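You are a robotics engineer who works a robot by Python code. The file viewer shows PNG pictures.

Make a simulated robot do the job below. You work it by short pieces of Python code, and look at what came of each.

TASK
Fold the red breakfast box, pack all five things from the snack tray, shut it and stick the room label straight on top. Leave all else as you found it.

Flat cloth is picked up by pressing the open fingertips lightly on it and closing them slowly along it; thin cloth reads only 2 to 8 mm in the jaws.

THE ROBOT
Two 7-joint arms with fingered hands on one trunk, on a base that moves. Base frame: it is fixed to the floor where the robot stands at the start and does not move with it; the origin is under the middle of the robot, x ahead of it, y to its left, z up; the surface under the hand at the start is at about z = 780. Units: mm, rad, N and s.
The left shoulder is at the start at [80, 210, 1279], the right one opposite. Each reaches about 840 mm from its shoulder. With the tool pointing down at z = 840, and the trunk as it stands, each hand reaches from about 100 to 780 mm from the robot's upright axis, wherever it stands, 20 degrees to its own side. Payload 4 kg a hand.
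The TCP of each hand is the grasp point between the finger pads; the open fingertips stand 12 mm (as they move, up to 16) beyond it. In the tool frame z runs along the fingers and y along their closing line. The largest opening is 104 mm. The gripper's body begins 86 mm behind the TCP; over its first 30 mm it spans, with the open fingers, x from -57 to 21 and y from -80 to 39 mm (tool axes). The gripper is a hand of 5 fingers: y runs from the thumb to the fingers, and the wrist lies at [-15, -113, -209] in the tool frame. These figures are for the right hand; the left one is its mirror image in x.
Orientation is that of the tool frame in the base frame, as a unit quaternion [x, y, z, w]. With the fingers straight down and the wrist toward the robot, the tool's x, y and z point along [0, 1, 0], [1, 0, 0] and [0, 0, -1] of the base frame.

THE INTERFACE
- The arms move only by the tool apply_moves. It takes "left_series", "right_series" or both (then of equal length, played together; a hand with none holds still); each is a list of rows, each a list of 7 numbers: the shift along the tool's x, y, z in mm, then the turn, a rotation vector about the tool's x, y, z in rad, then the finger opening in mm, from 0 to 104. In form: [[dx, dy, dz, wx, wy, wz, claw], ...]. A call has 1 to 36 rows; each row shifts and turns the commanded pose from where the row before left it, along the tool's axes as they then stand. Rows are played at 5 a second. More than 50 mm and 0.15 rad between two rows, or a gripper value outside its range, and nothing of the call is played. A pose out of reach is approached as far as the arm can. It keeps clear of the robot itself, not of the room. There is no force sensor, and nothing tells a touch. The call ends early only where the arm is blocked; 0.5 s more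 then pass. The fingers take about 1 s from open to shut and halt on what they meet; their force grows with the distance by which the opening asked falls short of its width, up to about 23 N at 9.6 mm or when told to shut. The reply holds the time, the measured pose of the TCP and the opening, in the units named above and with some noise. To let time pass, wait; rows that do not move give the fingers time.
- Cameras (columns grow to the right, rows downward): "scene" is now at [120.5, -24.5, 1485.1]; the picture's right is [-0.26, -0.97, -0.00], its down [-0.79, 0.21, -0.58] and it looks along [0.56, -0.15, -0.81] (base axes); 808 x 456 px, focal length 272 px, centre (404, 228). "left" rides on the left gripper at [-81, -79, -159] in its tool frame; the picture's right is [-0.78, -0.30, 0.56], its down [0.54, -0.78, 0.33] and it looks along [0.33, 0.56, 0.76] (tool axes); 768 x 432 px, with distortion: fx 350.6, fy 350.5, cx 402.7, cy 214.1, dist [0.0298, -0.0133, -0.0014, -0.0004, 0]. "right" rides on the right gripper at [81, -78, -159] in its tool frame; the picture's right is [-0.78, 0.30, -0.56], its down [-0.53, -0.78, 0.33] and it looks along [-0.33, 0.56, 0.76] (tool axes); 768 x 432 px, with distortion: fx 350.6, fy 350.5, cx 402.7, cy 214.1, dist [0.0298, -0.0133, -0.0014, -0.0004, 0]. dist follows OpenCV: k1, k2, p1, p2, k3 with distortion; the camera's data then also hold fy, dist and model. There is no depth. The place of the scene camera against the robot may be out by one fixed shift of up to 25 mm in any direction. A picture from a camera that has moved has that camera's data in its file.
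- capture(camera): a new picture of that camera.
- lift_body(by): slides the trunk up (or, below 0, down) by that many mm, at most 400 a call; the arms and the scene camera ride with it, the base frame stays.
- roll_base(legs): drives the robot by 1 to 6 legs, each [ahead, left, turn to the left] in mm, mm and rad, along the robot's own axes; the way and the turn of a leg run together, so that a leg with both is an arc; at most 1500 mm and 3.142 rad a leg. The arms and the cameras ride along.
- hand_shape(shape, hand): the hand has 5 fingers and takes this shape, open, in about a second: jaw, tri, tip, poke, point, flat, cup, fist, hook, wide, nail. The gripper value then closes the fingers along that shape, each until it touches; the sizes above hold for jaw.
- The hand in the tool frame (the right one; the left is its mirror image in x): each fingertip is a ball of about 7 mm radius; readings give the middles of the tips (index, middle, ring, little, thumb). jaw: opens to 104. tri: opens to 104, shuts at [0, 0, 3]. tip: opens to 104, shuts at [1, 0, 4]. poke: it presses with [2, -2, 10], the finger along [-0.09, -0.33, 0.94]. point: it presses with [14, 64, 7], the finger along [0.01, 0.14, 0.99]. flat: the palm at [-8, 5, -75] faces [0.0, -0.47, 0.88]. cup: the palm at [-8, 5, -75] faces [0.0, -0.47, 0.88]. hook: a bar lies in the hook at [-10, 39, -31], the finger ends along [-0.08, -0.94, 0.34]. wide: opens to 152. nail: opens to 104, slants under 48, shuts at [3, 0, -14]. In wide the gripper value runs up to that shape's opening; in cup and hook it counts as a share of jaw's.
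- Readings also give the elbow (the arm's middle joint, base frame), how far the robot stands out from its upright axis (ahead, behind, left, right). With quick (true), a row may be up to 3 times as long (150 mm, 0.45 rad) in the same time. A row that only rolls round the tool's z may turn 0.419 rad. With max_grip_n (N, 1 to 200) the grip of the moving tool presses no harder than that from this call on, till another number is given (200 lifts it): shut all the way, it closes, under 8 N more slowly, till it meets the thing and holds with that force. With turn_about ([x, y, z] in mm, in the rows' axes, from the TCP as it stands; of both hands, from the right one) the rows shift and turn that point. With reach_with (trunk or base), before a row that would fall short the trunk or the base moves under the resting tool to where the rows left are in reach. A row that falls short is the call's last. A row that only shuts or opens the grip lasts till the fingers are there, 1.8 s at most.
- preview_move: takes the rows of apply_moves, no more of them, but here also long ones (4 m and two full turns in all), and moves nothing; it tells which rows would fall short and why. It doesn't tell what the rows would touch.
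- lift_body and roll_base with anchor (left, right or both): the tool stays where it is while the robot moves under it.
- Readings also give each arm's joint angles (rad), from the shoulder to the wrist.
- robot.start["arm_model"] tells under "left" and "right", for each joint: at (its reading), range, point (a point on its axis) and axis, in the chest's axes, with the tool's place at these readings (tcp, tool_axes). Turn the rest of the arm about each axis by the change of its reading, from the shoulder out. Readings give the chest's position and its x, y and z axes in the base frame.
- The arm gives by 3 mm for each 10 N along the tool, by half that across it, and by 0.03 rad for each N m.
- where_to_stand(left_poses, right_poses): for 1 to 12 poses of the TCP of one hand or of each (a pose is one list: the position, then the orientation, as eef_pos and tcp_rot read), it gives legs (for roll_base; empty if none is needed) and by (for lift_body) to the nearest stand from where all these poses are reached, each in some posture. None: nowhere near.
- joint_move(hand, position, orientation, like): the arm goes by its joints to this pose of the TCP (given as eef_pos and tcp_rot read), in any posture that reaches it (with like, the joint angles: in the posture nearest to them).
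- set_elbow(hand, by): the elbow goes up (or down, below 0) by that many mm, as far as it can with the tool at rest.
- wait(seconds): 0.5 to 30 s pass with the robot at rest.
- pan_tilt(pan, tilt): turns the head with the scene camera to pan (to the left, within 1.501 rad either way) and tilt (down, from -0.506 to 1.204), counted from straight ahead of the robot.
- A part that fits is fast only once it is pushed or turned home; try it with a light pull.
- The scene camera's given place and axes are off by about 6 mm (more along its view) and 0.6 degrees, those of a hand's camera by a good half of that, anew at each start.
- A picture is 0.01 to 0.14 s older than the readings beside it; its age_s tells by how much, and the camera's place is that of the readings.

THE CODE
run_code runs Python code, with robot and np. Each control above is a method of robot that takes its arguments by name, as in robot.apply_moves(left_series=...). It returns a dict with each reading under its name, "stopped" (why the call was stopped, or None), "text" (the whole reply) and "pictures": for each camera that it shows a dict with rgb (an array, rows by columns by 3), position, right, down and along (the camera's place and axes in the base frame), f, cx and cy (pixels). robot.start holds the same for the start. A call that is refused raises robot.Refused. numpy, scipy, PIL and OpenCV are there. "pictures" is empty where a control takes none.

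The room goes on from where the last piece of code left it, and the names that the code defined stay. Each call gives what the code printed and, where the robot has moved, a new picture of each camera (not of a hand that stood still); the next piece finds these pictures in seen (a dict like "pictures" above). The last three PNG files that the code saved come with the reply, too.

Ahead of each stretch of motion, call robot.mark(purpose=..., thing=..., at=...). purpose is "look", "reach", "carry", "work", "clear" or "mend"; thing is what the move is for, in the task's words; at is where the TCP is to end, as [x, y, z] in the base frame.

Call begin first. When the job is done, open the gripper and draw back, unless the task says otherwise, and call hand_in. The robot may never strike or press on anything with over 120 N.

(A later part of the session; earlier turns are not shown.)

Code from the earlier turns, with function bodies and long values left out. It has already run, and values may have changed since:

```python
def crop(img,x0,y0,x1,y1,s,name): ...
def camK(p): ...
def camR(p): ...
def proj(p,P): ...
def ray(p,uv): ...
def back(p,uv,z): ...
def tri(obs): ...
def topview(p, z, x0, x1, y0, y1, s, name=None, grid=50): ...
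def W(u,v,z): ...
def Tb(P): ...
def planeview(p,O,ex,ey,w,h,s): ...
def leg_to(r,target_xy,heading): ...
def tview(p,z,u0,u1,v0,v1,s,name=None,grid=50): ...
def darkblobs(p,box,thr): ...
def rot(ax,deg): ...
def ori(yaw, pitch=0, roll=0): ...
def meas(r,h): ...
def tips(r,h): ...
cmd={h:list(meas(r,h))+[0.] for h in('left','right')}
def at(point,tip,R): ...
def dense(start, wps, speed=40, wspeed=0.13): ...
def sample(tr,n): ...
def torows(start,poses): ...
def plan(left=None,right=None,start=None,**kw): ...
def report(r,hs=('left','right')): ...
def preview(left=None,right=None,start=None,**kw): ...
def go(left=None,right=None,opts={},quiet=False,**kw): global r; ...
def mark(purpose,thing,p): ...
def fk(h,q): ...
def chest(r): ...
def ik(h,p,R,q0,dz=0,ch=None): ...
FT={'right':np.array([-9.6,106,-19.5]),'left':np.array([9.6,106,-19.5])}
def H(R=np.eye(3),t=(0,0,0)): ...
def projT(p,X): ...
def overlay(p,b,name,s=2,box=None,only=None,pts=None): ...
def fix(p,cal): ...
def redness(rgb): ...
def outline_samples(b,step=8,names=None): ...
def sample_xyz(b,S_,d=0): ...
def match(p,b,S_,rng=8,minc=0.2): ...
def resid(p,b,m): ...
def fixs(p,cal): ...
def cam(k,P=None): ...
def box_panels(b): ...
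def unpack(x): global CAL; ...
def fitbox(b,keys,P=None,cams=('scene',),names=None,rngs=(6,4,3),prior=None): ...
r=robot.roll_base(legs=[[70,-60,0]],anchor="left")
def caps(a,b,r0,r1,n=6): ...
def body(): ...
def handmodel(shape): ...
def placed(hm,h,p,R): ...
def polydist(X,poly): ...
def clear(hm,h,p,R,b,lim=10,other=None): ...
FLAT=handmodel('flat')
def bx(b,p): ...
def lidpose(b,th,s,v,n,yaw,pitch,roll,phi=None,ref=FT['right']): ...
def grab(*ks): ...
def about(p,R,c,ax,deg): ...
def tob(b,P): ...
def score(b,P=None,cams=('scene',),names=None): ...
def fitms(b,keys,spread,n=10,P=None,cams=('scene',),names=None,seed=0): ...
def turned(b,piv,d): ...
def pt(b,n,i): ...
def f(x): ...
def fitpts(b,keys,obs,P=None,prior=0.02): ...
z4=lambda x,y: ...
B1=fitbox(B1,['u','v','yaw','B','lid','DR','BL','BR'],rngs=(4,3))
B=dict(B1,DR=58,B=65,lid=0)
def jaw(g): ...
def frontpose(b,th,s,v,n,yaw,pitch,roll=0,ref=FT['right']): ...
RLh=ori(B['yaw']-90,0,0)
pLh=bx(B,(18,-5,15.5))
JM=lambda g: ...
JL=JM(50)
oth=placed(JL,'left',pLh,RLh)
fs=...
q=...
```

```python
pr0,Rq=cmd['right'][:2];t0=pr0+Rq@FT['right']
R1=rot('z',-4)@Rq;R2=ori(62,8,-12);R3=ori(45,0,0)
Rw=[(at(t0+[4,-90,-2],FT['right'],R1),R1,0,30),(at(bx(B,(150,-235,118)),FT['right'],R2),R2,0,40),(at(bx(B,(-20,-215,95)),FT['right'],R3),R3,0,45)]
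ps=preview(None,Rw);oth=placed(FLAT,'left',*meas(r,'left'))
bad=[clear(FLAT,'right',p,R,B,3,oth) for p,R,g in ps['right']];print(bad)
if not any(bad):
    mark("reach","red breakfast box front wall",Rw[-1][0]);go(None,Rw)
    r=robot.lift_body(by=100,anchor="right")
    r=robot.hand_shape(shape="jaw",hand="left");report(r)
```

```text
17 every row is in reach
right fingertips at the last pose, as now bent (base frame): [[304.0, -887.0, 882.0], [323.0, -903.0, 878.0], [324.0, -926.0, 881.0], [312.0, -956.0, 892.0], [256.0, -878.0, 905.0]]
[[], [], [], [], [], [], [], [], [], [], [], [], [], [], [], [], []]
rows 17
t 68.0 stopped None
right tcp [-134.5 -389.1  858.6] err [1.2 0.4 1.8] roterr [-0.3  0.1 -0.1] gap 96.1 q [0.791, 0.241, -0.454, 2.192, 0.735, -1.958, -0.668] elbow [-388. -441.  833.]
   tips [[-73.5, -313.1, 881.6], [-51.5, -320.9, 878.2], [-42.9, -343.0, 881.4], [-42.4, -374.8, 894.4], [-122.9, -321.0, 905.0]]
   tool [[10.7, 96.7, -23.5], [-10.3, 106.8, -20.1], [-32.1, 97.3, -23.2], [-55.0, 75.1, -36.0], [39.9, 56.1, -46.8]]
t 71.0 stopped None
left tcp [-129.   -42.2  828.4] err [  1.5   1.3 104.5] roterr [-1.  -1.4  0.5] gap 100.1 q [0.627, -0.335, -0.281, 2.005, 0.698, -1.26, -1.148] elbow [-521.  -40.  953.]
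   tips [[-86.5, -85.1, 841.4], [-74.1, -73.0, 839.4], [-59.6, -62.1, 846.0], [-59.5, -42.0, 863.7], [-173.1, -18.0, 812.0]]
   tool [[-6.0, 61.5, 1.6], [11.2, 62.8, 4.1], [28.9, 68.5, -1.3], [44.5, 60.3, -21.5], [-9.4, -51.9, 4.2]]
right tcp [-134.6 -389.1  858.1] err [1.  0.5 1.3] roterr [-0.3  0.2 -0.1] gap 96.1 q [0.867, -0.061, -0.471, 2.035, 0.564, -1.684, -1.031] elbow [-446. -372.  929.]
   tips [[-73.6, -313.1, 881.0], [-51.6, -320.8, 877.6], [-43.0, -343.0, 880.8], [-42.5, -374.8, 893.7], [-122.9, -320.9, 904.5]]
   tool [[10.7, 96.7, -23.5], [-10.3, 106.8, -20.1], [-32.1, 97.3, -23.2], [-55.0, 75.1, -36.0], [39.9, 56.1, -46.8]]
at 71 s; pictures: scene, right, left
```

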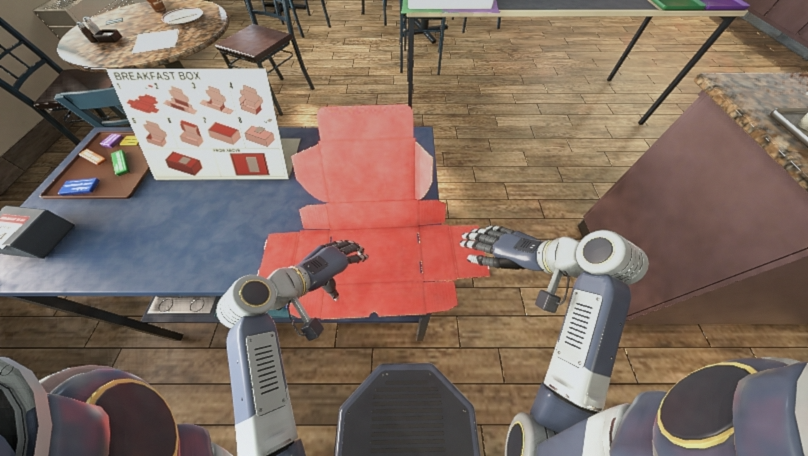

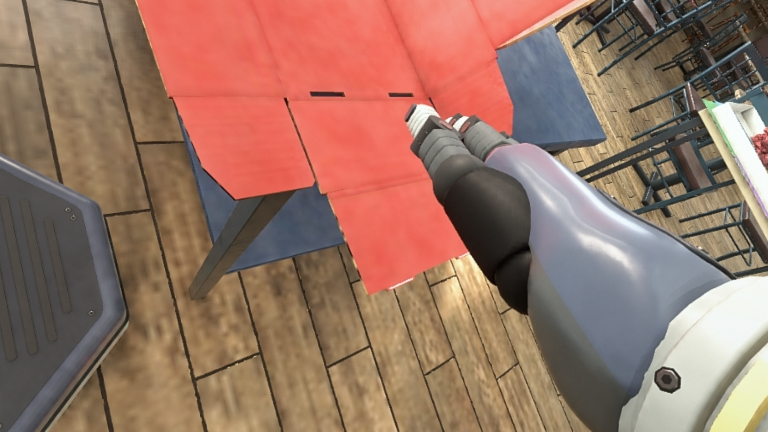

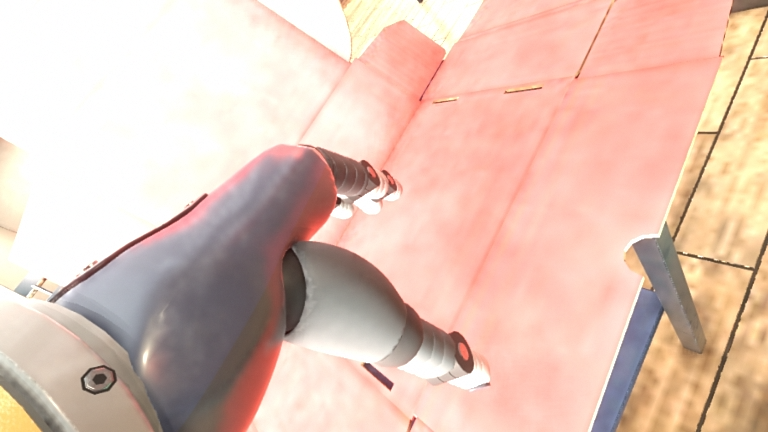

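```python
cmd['left']=[cmd['left'][0]+[0,0,100],cmd['left'][1],104.]
B=fitms(B,['u','v','yaw','B'],[3,3,1,5],5)
B=fitbox(B,['u','v','yaw','B','lid','DR','BL','BR'],rngs=(4,3))
overlay(cam('scene'),B,'a.png',3,(230,80,580,340),pts=np.r_[tips(r,'right'),tips(r,'left')])
RLh=ori(B['yaw']-90,0,0);pLh=bx(B,(17,-8,15.5))
L=[(pLh+[-15,10,40],ori(B['yaw']-75,3,0),60,25),(pLh+[0,0,12],RLh,50,15),(pLh+[0,0,4],RLh,50,8)]
R4=ori(36,-4,0)
Rw=[(at(bx(B,(-190,-110,45)),FT['right'],R4),R4,0,40),(*frontpose(B,0,112,-50,-22,28,-3),0,28),(*frontpose(B,0,66,-40,-38,28,-3),0,20)]
ps=preview(L,Rw)
print([clear(FLAT,'right',p,R,B,3,placed(JL,'left',pl,Rl)) for (p,R,g),(pl,Rl,_) in zip(ps['right'],ps['left'])])
```

```text
{'u': -47.5, 'v': -102.1, 'yaw': 2.4, 'B': 62.0} 151
{'u': -47.4, 'v': -102.1, 'yaw': 2.4, 'B': 62.9, 'lid': -1.5, 'DR': 46.9, 'BL': -5.2, 'BR': -10.2} [(243, np.float64(0.39))]
13 every row is in reach
left fingertips at the last pose, as now bent (base frame): [[397.0, -767.0, 808.0], [412.0, -774.0, 807.0], [428.0, -784.0, 813.0], [445.0, -781.0, 832.0], [427.0, -658.0, 804.0]]
right fingertips at the last pose, as now bent (base frame): [[238.0, -673.0, 749.0], [251.0, -693.0, 745.0], [247.0, -716.0, 748.0], [230.0, -742.0, 762.0], [194.0, -652.0, 774.0]]
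[[], [], [], [], [], [], [], [], [], [], [], [], ['little/F 3']]
at 71 s; pictures: scene, a.png
```

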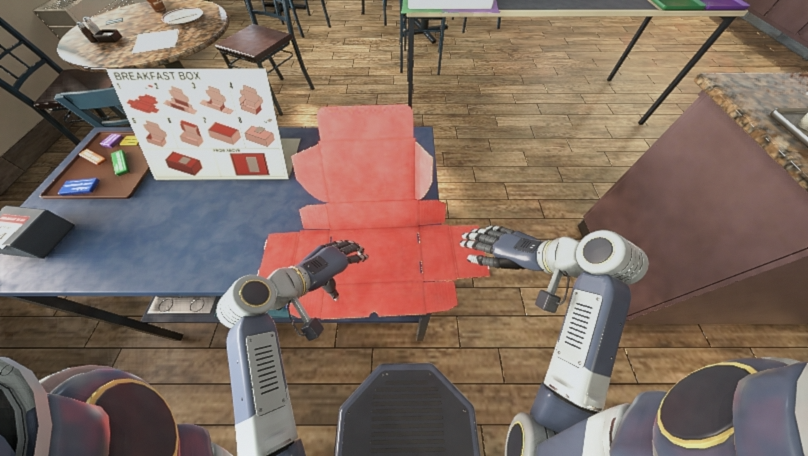

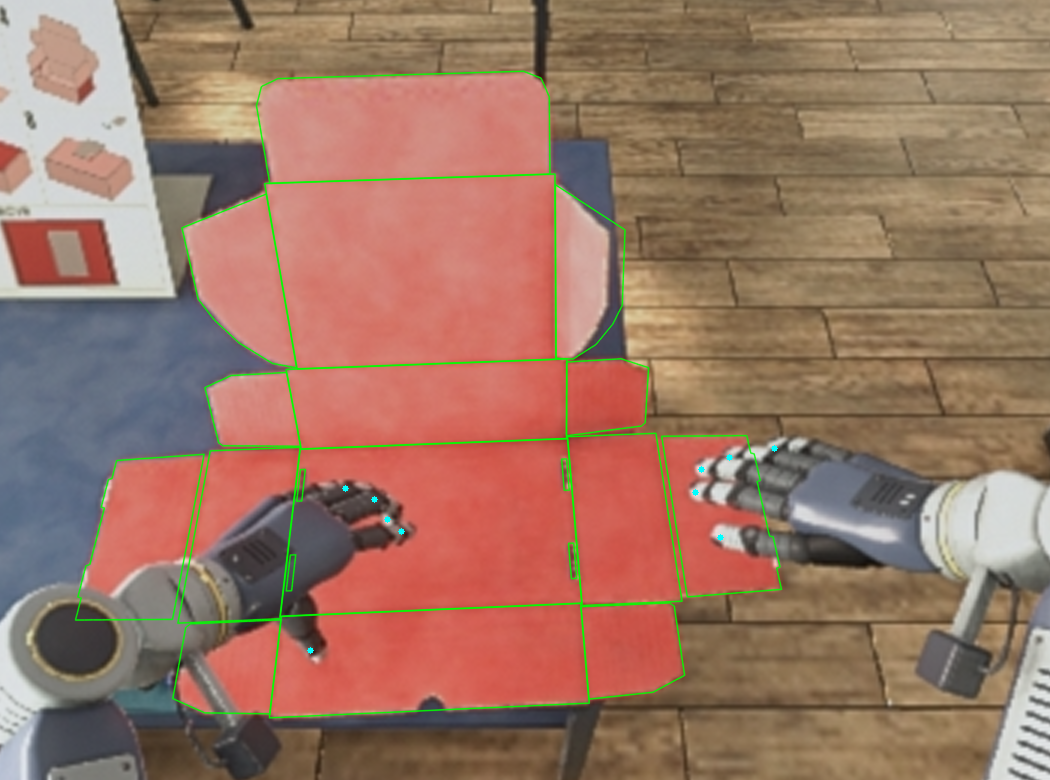

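```python
cmd['left']=list(meas(r,'left'))+[104.];B['DR']=60
mark("reach","red breakfast box front wall",Rw[-1][0]);go(L,Rw);
```

```text
rows 13
t 76.3 stopped None
left tcp [ -29.9 -110.5  801.9] err [ 0.2 -1.1  1.1] roterr [-0.   0.1  0.1] gap 50.2 q [0.319, 0.476, -0.564, 1.288, 0.871, -1.511, -1.285] elbow [-307.   75.  958.]
   tips [[-34.6, -142.9, 798.4], [-17.6, -142.0, 797.4], [-1.1, -142.0, 802.0], [14.7, -143.9, 814.1], [-31.4, -77.1, 798.3]]
   tool [[-6.1, 32.2, 3.5], [10.9, 32.0, 4.5], [27.4, 32.8, -0.1], [43.0, 35.4, -12.3], [0.0, -33.4, 3.6]]
right tcp [-288.9 -194.8  730.8] err [ 1.2 -0.7  1.4] roterr [-0.1 -0.   0.1] gap 96.1 q [-0.11, -0.653, -0.525, 1.892, -0.401, -0.73, 0.138] elbow [-615. -425. 1002.]
   tips [[-210.1, -135.8, 749.1], [-190.9, -148.9, 745.3], [-187.8, -172.4, 748.9], [-194.7, -203.0, 762.9], [-258.8, -130.6, 774.5]]
   tool [[10.7, 96.7, -23.5], [-10.3, 106.8, -20.1], [-32.1, 97.3, -23.2], [-55.0, 75.1, -36.0], [39.9, 56.1, -46.8]]
at 76 s; pictures: scene, right, left
```

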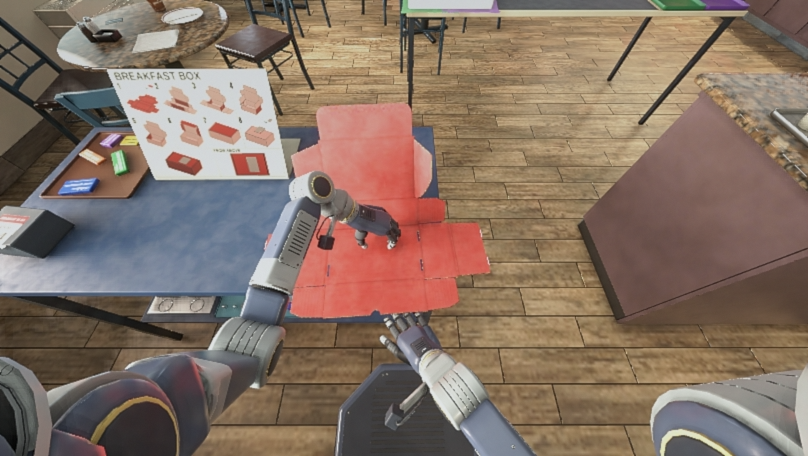

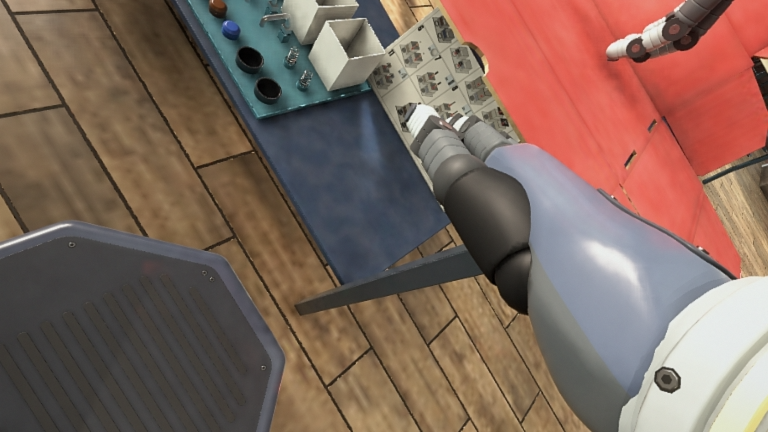

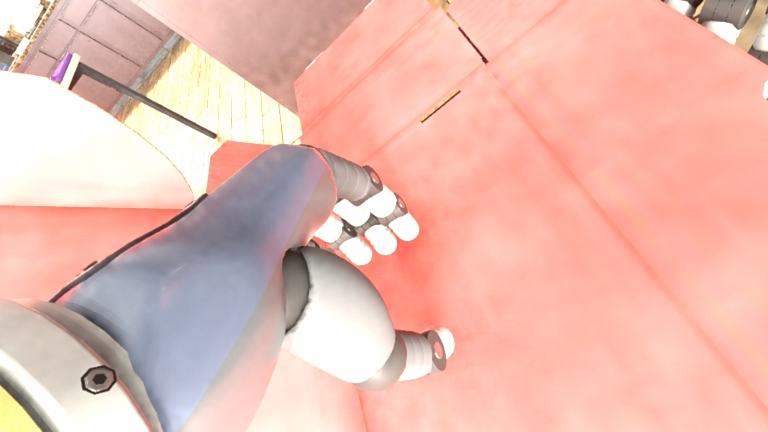

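```python
def jaw(g):
    t=g/104.
    o=np.array([[6,59,3],[-11,59,4],[-28,60,0],[-43,57,-19],[0,-60,2.]]);s=np.array([[6,7,4],[-11,7,4],[-27,8,0],[-42,10,-12],[0,-8,3.]])
    return s+(o-s)*t
JL=JM(50)
pLh=cmd['left'][0].copy();pLh[2]=781.5
mark("work","red breakfast box base",pLh);go([(pLh,RLh,50,7)]);
fs=[(0,62,-40,-30,28,-3),(12,61,-40,-20,28,-4),(30,62,-40,-13,28,-5),(55,63,-40,-11,28,-5),(85,63,-40,-10,28,-5),(115,63,-40,-10,28,-8),(132,63,-40,-10,28,-11),(143,63,-40,-10,28,-13)]
Rw=[(*frontpose(B,*w),0,14) for w in fs[:5]]
mark("work","red breakfast box front wall",Rw[-1][0]);go(None,Rw);report(r,['left'])
```

```text
rows 3
t 77.2 stopped None
left tcp [ -29.7 -110.8  794.7] err [ 0.4 -1.4 13.2] roterr [-0.1 -0.5  0.1] gap 50.8 q [0.312, 0.475, -0.564, 1.258, 0.871, -1.485, -1.306] elbow [-308.   76.  954.]
   tips [[-34.4, -141.8, 790.9], [-17.0, -141.1, 791.2], [-0.8, -142.4, 795.1], [14.8, -144.2, 807.5], [-31.0, -77.0, 792.1]]
   tool [[-6.1, 30.7, 3.8], [11.3, 30.8, 3.7], [27.4, 32.8, -0.1], [43.0, 35.4, -12.3], [0.1, -33.8, 2.5]]
rows 10
t 79.6 stopped None
right tcp [-241.4 -192.6  834.4] err [-1.5 -0.4  1.4] roterr [-0.2  0.3  0.4] gap 96.1 q [-0.003, -0.41, -0.696, 2.149, -0.3, -1.269, 0.059] elbow [-552. -408.  962.]
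   tips [[-162.2, -133.0, 848.7], [-145.3, -147.3, 842.6], [-143.4, -170.3, 847.3], [-147.6, -201.1, 861.2], [-210.0, -127.5, 875.8]]
   tool [[10.7, 96.7, -23.5], [-10.3, 104.5, -18.1], [-31.0, 93.9, -21.8], [-55.3, 73.3, -33.8], [39.9, 56.1, -46.8]]
t 79.6 stopped None
left tcp [ -29.3 -109.7  794.3] err [ 0.8 -0.3 12.8] roterr [-0.4 -0.5  0.4] gap 50.0 q [0.316, 0.473, -0.56, 1.262, 0.873, -1.485, -1.306] elbow [-309.   73.  953.]
   tips [[-34.4, -142.3, 790.2], [-18.0, -142.3, 790.4], [-0.4, -141.2, 794.9], [15.2, -142.9, 807.2], [-31.0, -76.8, 791.0]]
   tool [[-6.7, 32.3, 4.3], [9.7, 33.1, 4.2], [27.4, 32.8, -0.1], [43.0, 35.4, -12.3], [-0.1, -33.0, 3.1]]
at 80 s; pictures: scene, right, left
```

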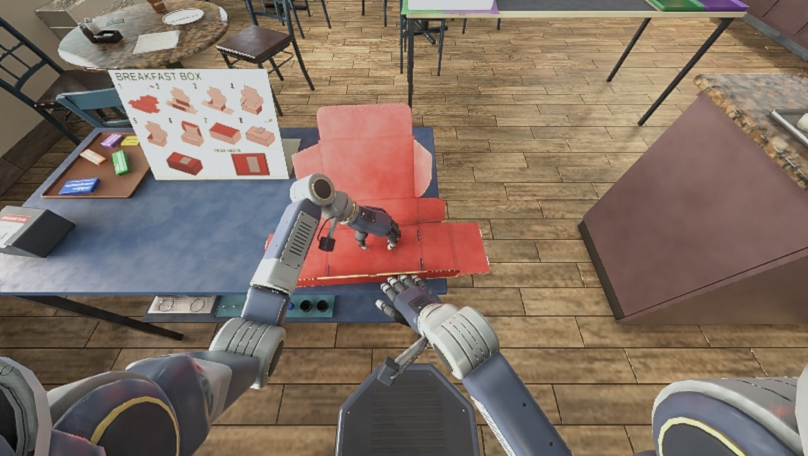

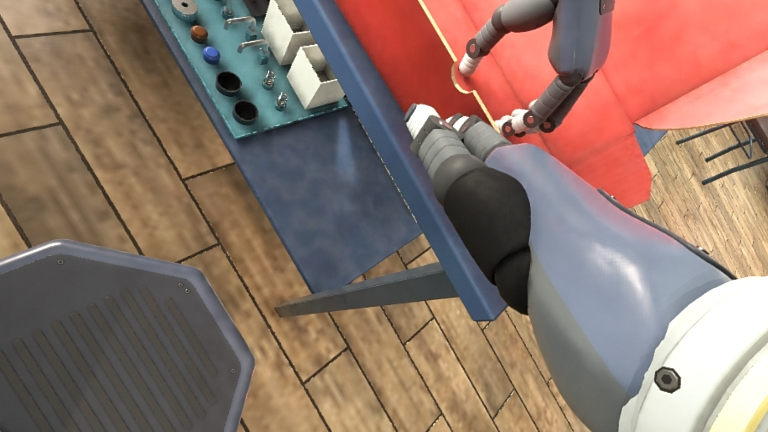

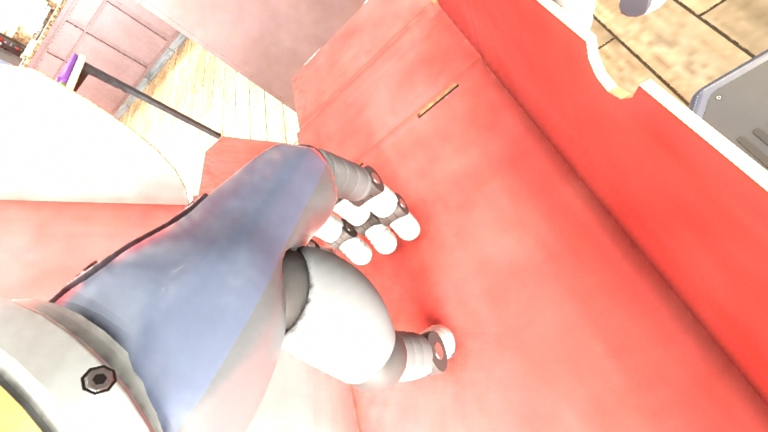

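```python
Rw=[(*frontpose(B,*w),0,14) for w in fs[5:]]
pLh[2]=787
mark("work","red breakfast box front wall",Rw[-1][0]);go([(pLh,RLh,50,7)],Rw)
r=robot.wait(seconds=5);report(r,['right'])
```

```text
rows 5
t 81.1 stopped None
left tcp [ -29.6 -110.   794.5] err [ 0.5 -0.7  7.5] roterr [-0.2 -0.3  0.3] gap 49.3 q [0.314, 0.475, -0.56, 1.264, 0.873, -1.491, -1.302] elbow [-309.   73.  953.]
   tips [[-34.8, -142.6, 790.3], [-17.9, -140.8, 790.7], [-0.7, -141.5, 794.8], [14.9, -143.4, 807.1], [-31.2, -77.1, 791.3]]
   tool [[-6.7, 32.3, 4.3], [10.3, 31.2, 4.0], [27.4, 32.8, -0.1], [43.0, 35.4, -12.3], [-0.1, -33.0, 3.1]]
right tcp [-183.  -189.   834.9] err [-2.5  0.8  2.9] roterr [ 0.2 -1.   0.2] gap 96.1 q [0.077, -0.005, -0.773, 1.97, -0.079, -1.539, 0.15] elbow [-436. -407.  932.]
   tips [[-102.9, -129.1, 837.6], [-88.9, -143.8, 829.7], [-78.7, -165.2, 839.5], [-87.1, -196.4, 852.9], [-147.8, -121.5, 868.7]]
   tool [[10.7, 96.7, -23.5], [-9.0, 102.8, -16.7], [-32.7, 98.7, -25.7], [-55.3, 73.3, -33.8], [39.9, 56.1, -46.8]]
t 86.1 stopped None
right tcp [-182.6 -189.3  835.1] err [-2.   0.5  3.1] roterr [ 0.1 -0.6  0.6] gap 96.1 q [0.077, 0.0, -0.773, 1.97, -0.07, -1.546, 0.143] elbow [-435. -407.  928.]
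   tips [[-102.7, -129.0, 837.2], [-83.1, -143.3, 832.4], [-78.4, -166.5, 837.9], [-86.6, -193.8, 853.1], [-147.5, -121.6, 868.5]]
   tool [[10.7, 96.7, -23.5], [-11.6, 107.0, -20.8], [-34.0, 98.1, -24.3], [-53.3, 74.3, -34.6], [39.9, 56.1, -46.8]]
at 86 s; pictures: scene, right
```

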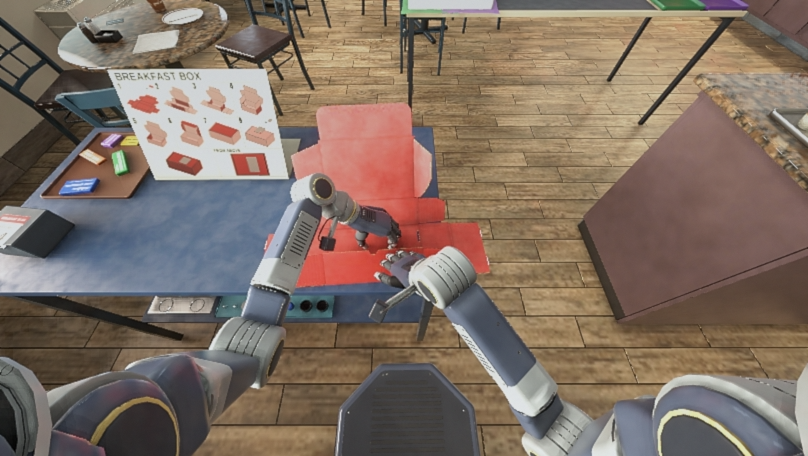

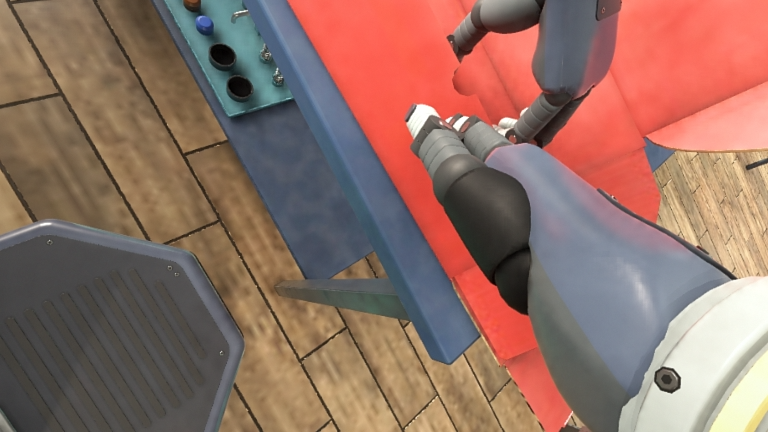

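```python
P13=grab('left')
best=sorted(((score(dict(B,F=a),P13,cams=('left',),names=['F']),a) for a in np.arange(120,155,1.)))[-3:];print(best)
B1=dict(B,F=138,FL=-15,FR=-15)
overlay(cam('left',P13),B1,'a.png',2);overlay(cam('right',P13),B1,'b.png',2);overlay(cam('scene',P13),B1,'c.png',5,(250,200,510,310))
```

```text
[(np.float64(5.148999689576559), np.float64(127.0)), (np.float64(5.564673102309273), np.float64(128.0)), (np.float64(6.122775319397301), np.float64(130.0))]
at 86 s; pictures: a.png, b.png, c.png
```

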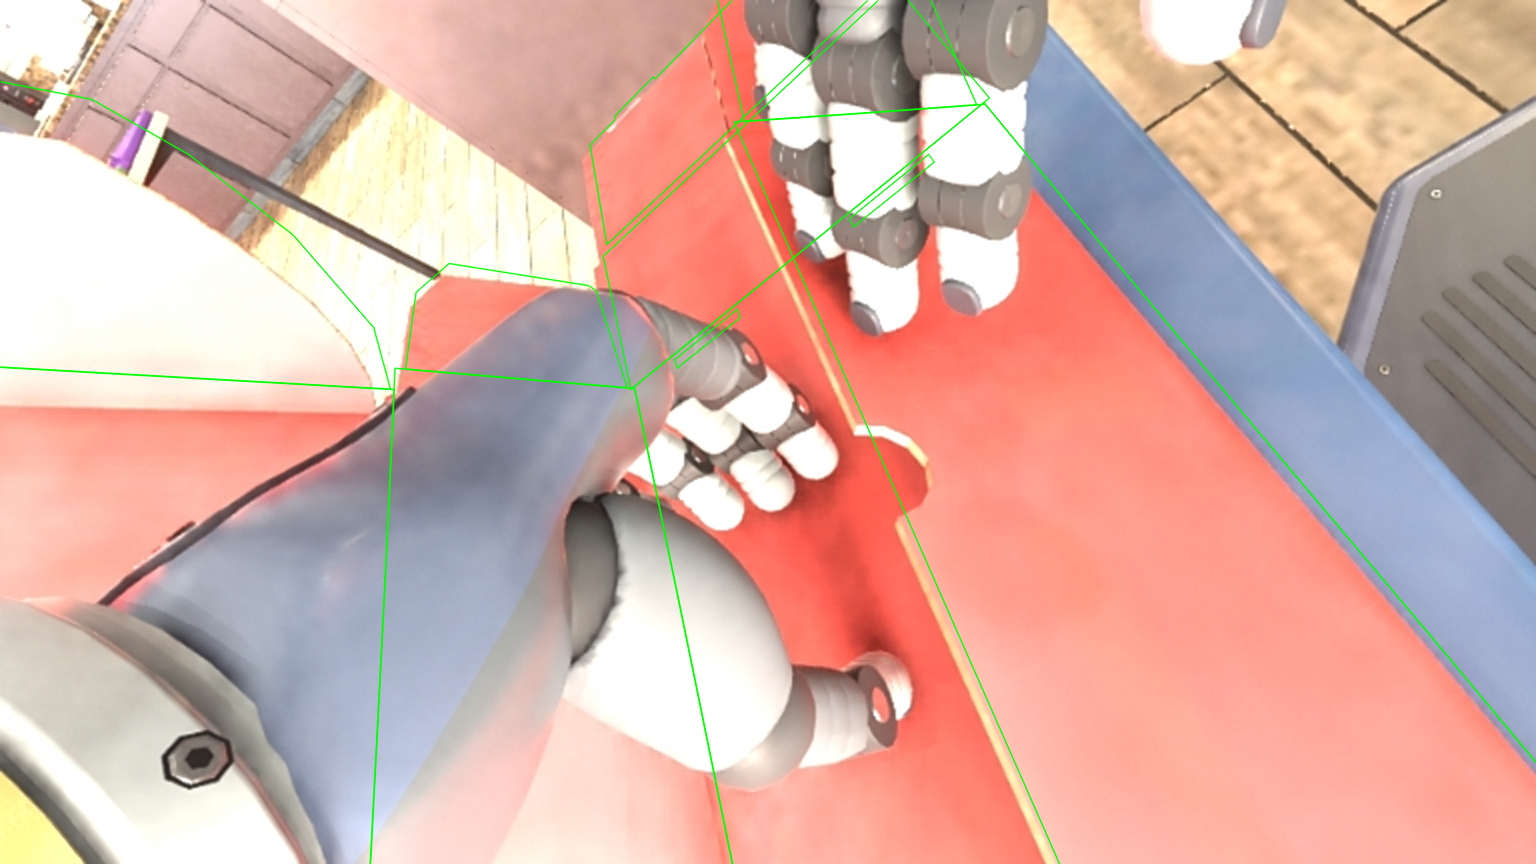

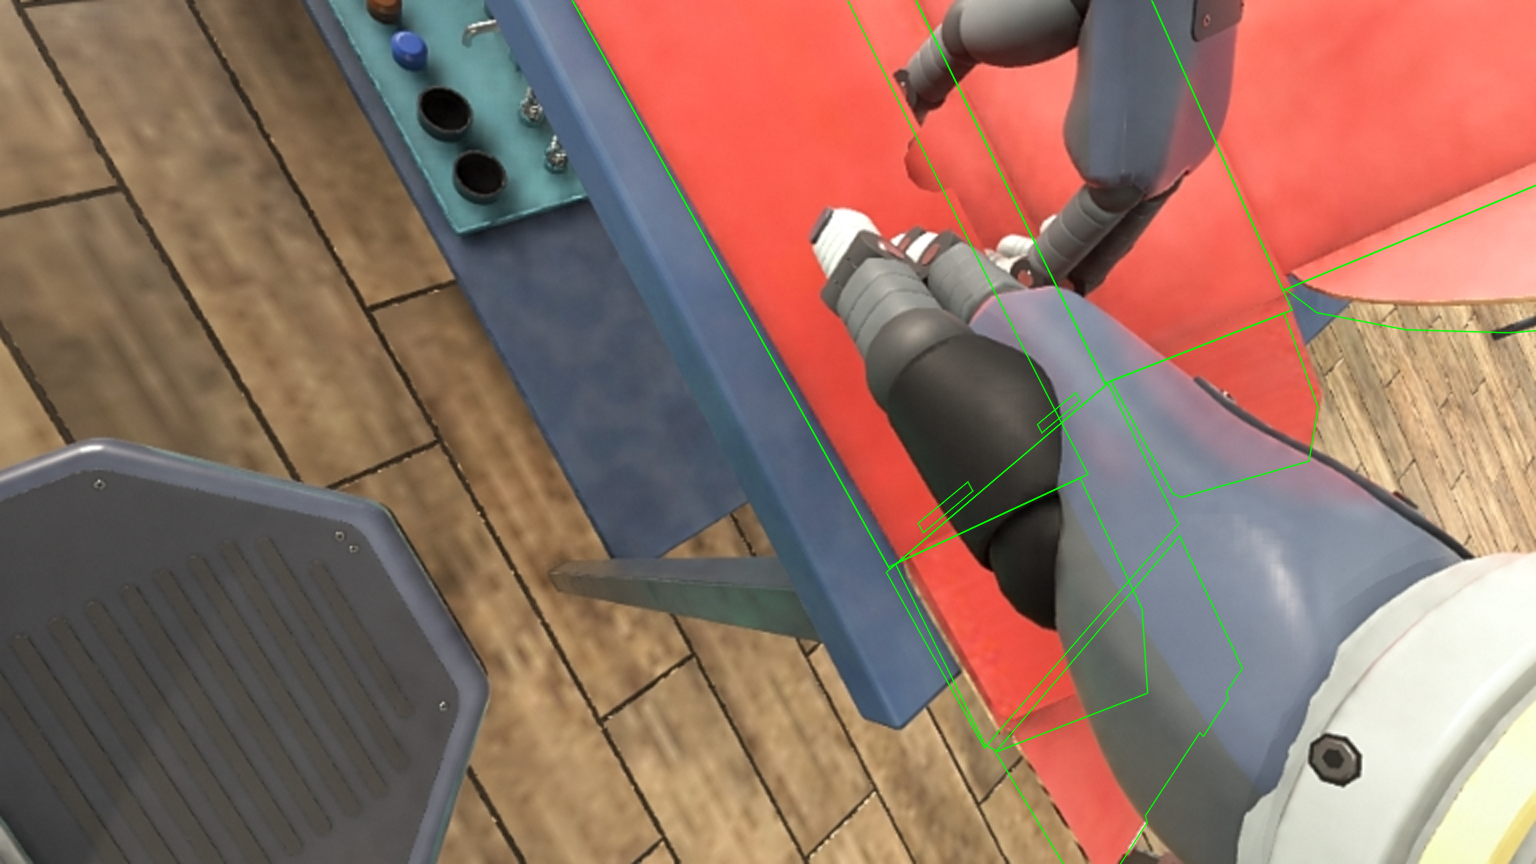

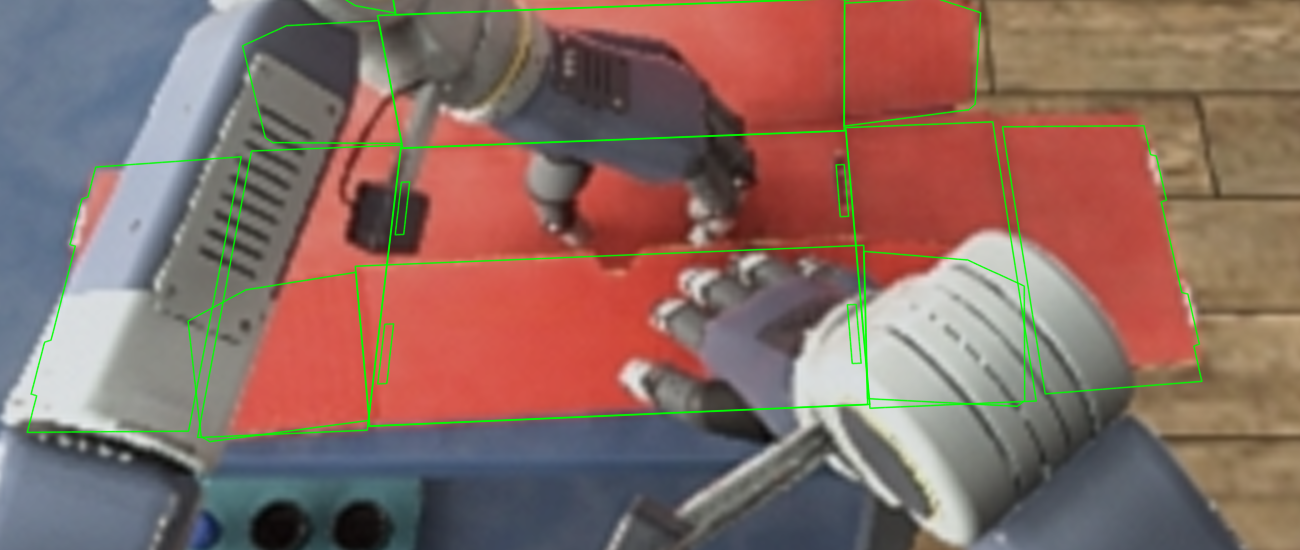

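```python
Rw=[(*frontpose(B,*w),0,22) for w in [(118,63,-40,-10,28,-9),(90,63,-45,-11,28,-6),(65,64,-70,-14,32,-6),(55,62,-120,-16,38,-8)]]
mark("clear","red breakfast box front wall",Rw[-1][0]);go(None,Rw);
```

```text
rows 8
t 88.3 stopped None
right tcp [-260.2 -289.2  820.3] err [0.4 0.7 1.9] roterr [-0.  -0.1 -0.3] gap 96.1 q [-0.087, -0.604, -0.154, 2.267, 0.159, -1.222, -0.522] elbow [-603. -413.  992.]
   tips [[-191.3, -217.3, 830.2], [-171.1, -228.6, 824.4], [-162.8, -248.8, 831.2], [-165.9, -279.6, 844.4], [-238.4, -218.7, 858.9]]
   tool [[10.7, 96.7, -23.5], [-11.0, 105.6, -18.8], [-31.8, 98.1, -24.6], [-53.3, 74.3, -34.6], [39.9, 56.1, -46.8]]
at 88 s; pictures: scene, right
```

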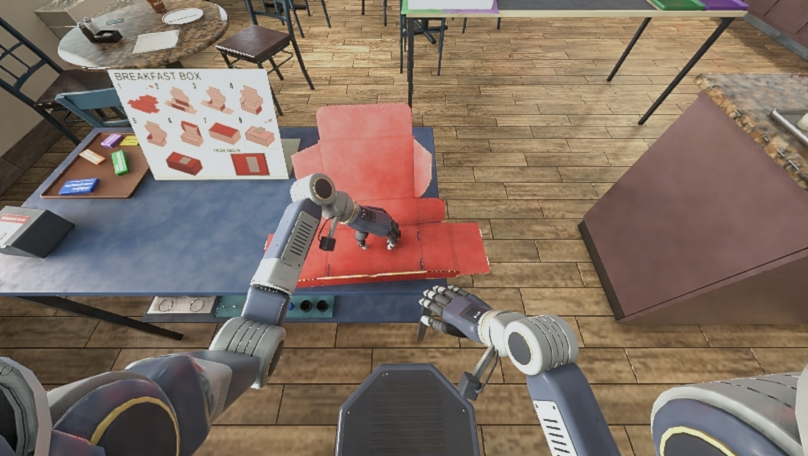

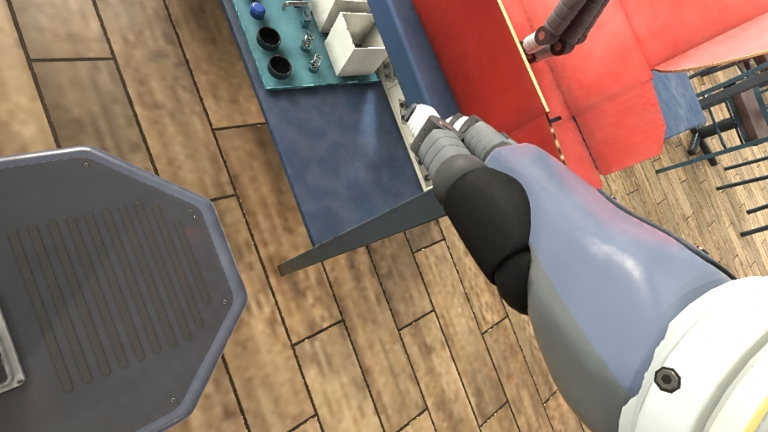

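```python
P14=grab('left')
B=fitms(dict(B,F=75,FL=-3,FR=-3),['u','v','yaw','B','F'],[3,3,1,3,8],8,P=P14)
overlay(cam('left',P14),B,'a.png',2);overlay(cam('right',P14),B,'b.png',2);overlay(cam('scene',P14),B,'c.png',4,(230,90,540,330))
```

```text
{'u': -44.9, 'v': -104.4, 'yaw': 3.9, 'B': 61.3, 'F': 68.3} 238
at 88 s; pictures: a.png, b.png, c.png
```

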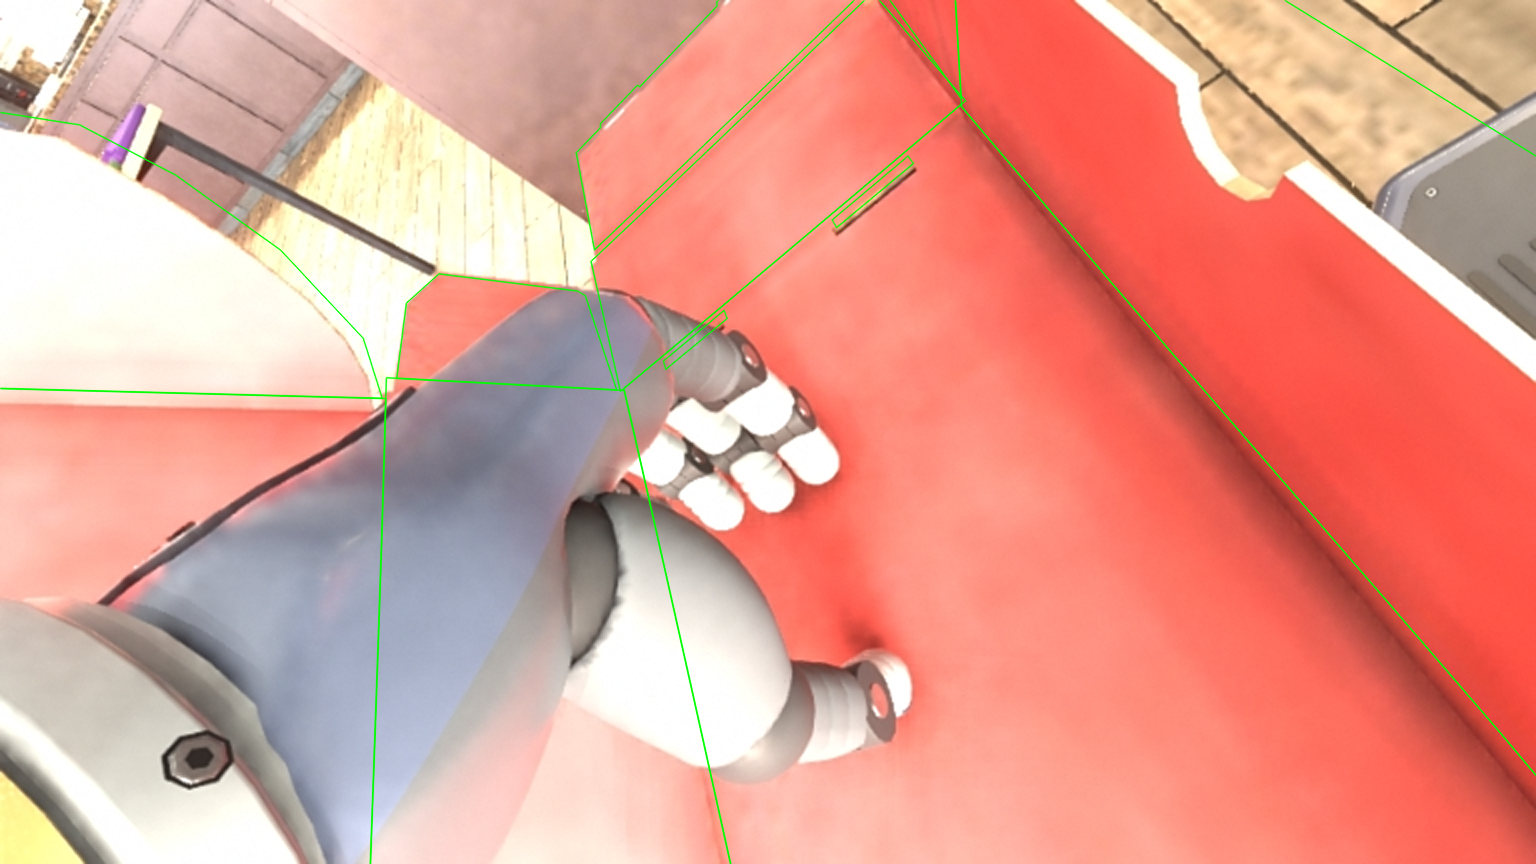

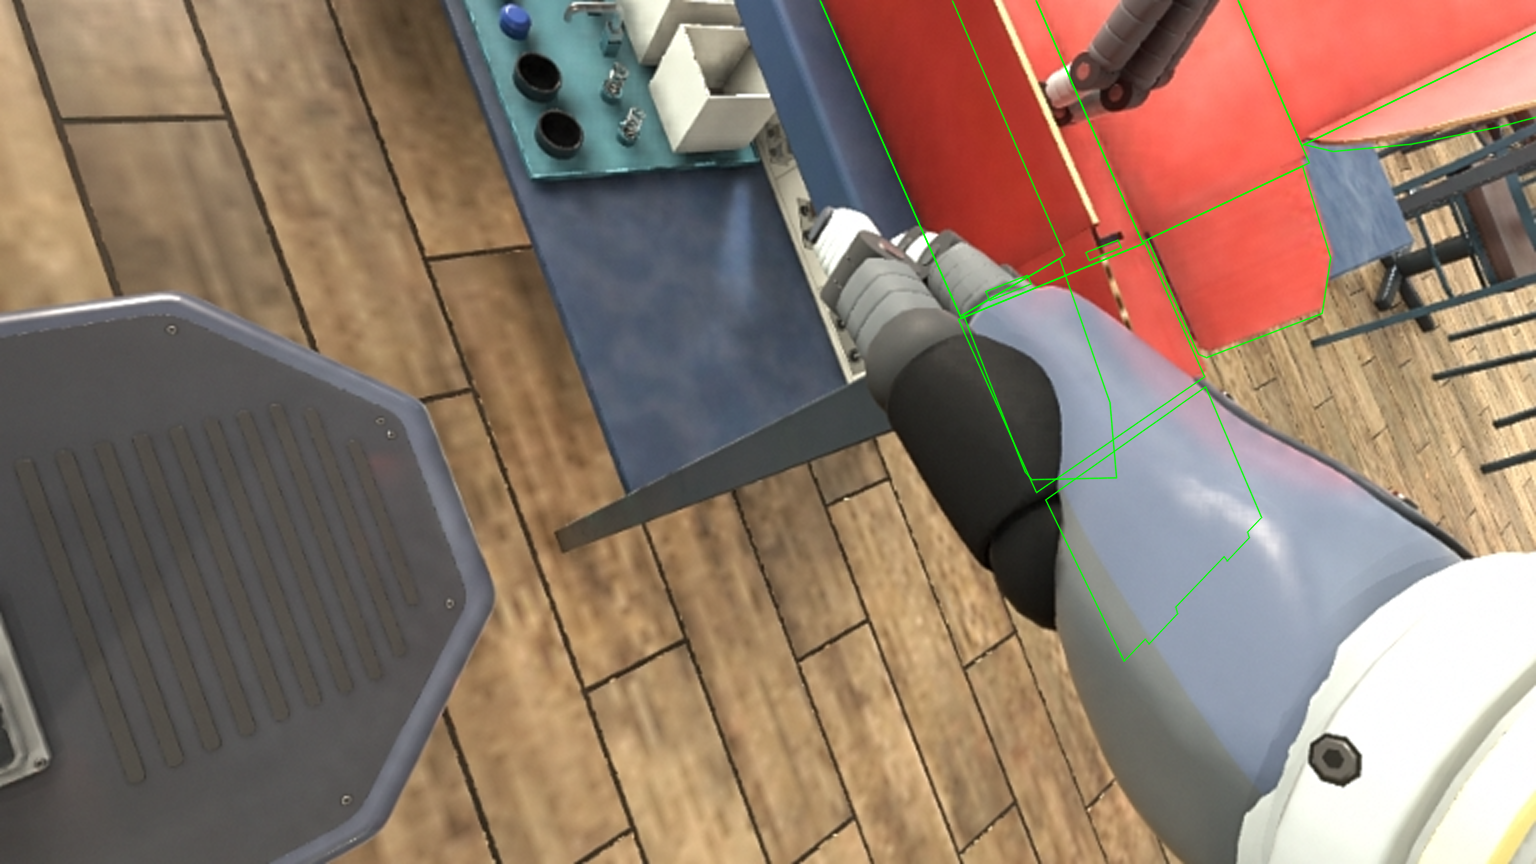

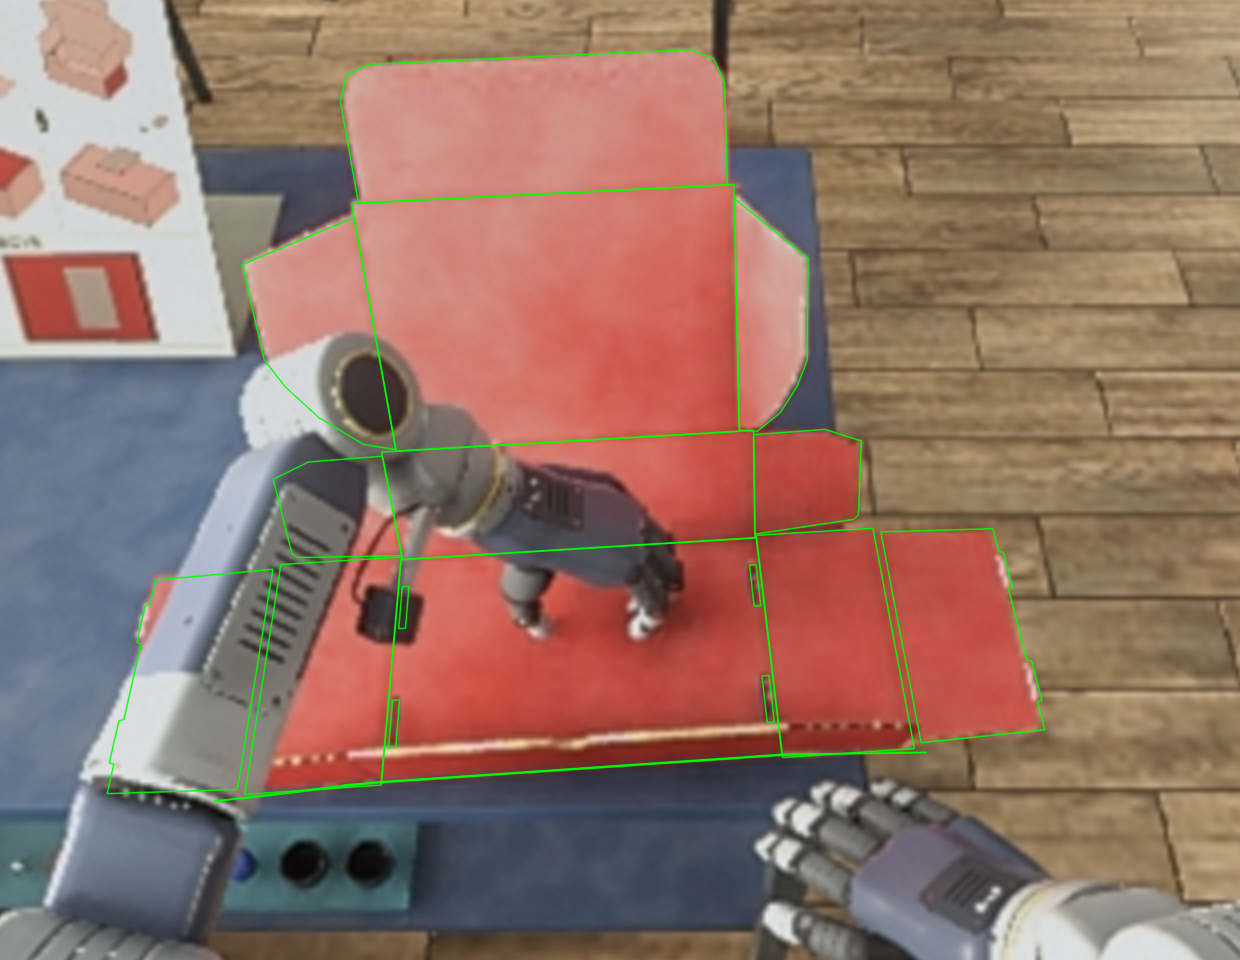

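```python
B=fitpts(dict(B,F=80),['F'],[('right','F',2,(549.5,112.5)),('scene','F',2,(230+786/4-.5,90+728/4-.5))],P14)
mark("reach","red breakfast box right front ear",bx(B,(-110,-185,50)))
r=robot.hand_shape(shape="jaw",hand="right");cmd['right'][2]=104.
def earframe(b,name,eps,phi):
    bb=dict(b,**{name:eps,name[0]:phi});P=box_panels(bb);e=P[name]
    es=(e[5]-e[0]);es/=np.linalg.norm(es);et=e[1]-e[0];et/=np.linalg.norm(et);O=e[0]-3*es
    e2=box_panels(dict(bb,**{name:eps+1}))[name];n=-(e2[1]-e[1]);n-=et*(n@et);n/=np.linalg.norm(n)
    return bb,O,es,et,n
def touch(hm,h,p,R,poly,n,gap=1.5):
    for d in np.arange(60,-30,-0.5):
        S_=placed(hm,h,p+n*d,R)
        if (polydist(S_[:,:3],poly)-S_[:,3]).min()<gap:return p+n*d
    return p
def earpose(b,h,name,eps,phi,s,t,yaw,pitch,g,extra=0,roll=0):
    bb,O,es,et,n=earframe(b,name,eps,phi);R=ori(b['yaw']+yaw,pitch,roll);ref=jaw(g)[1]*[1 if h=='right' else -1,1,1]
    nh=n*[1,1,0]/np.linalg.norm(n[:2]) if abs(n[2])<0.5 else n
    p=touch(JM(g),h,at(O+es*s+et*t,ref,R),R,box_panels(bb)[name],nh)
    return p+nh*extra,R,bb
pLh2=bx(B,(5,38,0));pLh2[2]=789;oth=placed(JL,'left',pLh2+[0,0,5],RLh)
FE=[(-3,80,38,52,35,22,22,14),(0,97,38,52,38,22,22,0),(35,94,38,52,55,22,22,0),(65,88,38,50,72,22,22,0),(92,80,36,50,90,22,22,0),(122,73,36,50,104,20,22,0),(145,69,36,50,112,18,22,0),(162,67,36,50,116,16,22,0)]
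BE=[(-8,61,45,55,112,8,22,14),(0,94,40,55,112,10,22,0),(35,92,40,54,108,14,22,0),(65,78,38,52,98,18,22,0),(92,63,36,50,85,20,22,0),(122,55,36,50,68,20,22,0),(145,51,38,50,56,18,22,0),(162,49,40,50,50,16,22,0)]
q=np.array(r['right_joint angles'])
for nm,E in(('FR',FE),('BR',BE)):
  for w in E:
    p,R,bb=earpose(B,'right',nm,*w)
    for _ in range(3): q,e,pts=ik('right',p,R,q)
    print(nm,w[:2],tob(B,p).round(),q.round(2),round(e,1),clear(JM(22),'right',p,R,bb,8,oth))
```

```text
{'F': 80.5} [ 2.1  6.4  1.5 -1.3]
FR (-3, 80) [-159. -175.   34.] [-0.01 -0.67  0.1   2.04  1.05 -0.78 -1.28] 0.0 []
FR (0, 97) [-121. -178.   35.] [-0.03 -0.48  0.14  1.97  1.   -0.9  -1.21] 0.0 ['ring/FR 0']
FR (35, 94) [ -86. -187.   33.] [-0.01 -0.17  0.27  1.76  1.05 -1.34 -1.39] 0.0 ['ring/FR 0']
FR (65, 88) [ -64. -181.   37.] [ 0.02  0.09  0.26  1.55  1.01 -1.63 -1.52] 0.0 ['middle/FR 0']
FR (92, 80) [ -49. -164.   41.] [ 0.03  0.32  0.18  1.31  0.97 -1.83 -1.66] 0.0 ['middle/FR 0']
FR (122, 73) [ -46. -138.   44.] [-0.02  0.45  0.1   1.17  0.93 -1.91 -1.74] 0.0 ['index/FR 0']
FR (145, 69) [ -54. -117.   42.] [-0.07  0.49  0.04  1.13  0.91 -1.93 -1.78] 0.0 ['index/FR 0']
FR (162, 67) [ -64. -104.   38.] [-0.11  0.48  0.01  1.14  0.89 -1.93 -1.79] 0.0 ['index/FR 0']
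BR (-8, 61) [ 167. -190.   37.] [ 0.02  1.21 -0.25  0.05  0.93 -1.48 -2.14] 45.5 []
BR (0, 94) [ 108. -200.   41.] [ 0.06  1.18 -0.28  0.05  0.98 -1.62 -2.16] 12.8 ['index/BR 0']
BR (35, 92) [  72. -208.   38.] [ 0.15  1.02 -0.25  0.28  1.01 -1.73 -2.07] 0.0 ['index/BR 0']
BR (65, 78) [  47. -192.   45.] [ 0.21  0.76 -0.18  0.73  1.05 -1.75 -1.81] 0.0 ['index/BR 0']
BR (92, 63) [  40. -164.   52.] [ 0.18  0.56 -0.12  1.03  1.06 -1.63 -1.58] 0.0 ['middle/BR 0']
BR (122, 55) [  44. -122.   51.] [ 0.09  0.38 -0.11  1.29  0.99 -1.34 -1.3 ] 0.0 ['middle/BR 0']
BR (145, 51) [ 58. -97.  50.] [-0.    0.32 -0.14  1.38  0.84 -1.13 -1.04] 0.0 ['ring/BR 0']
BR (162, 49) [ 67. -87.  46.] [-0.06  0.32 -0.15  1.38  0.72 -1.04 -0.88] 0.0 ['ring/BR 0']
at 89 s; pictures: scene
```

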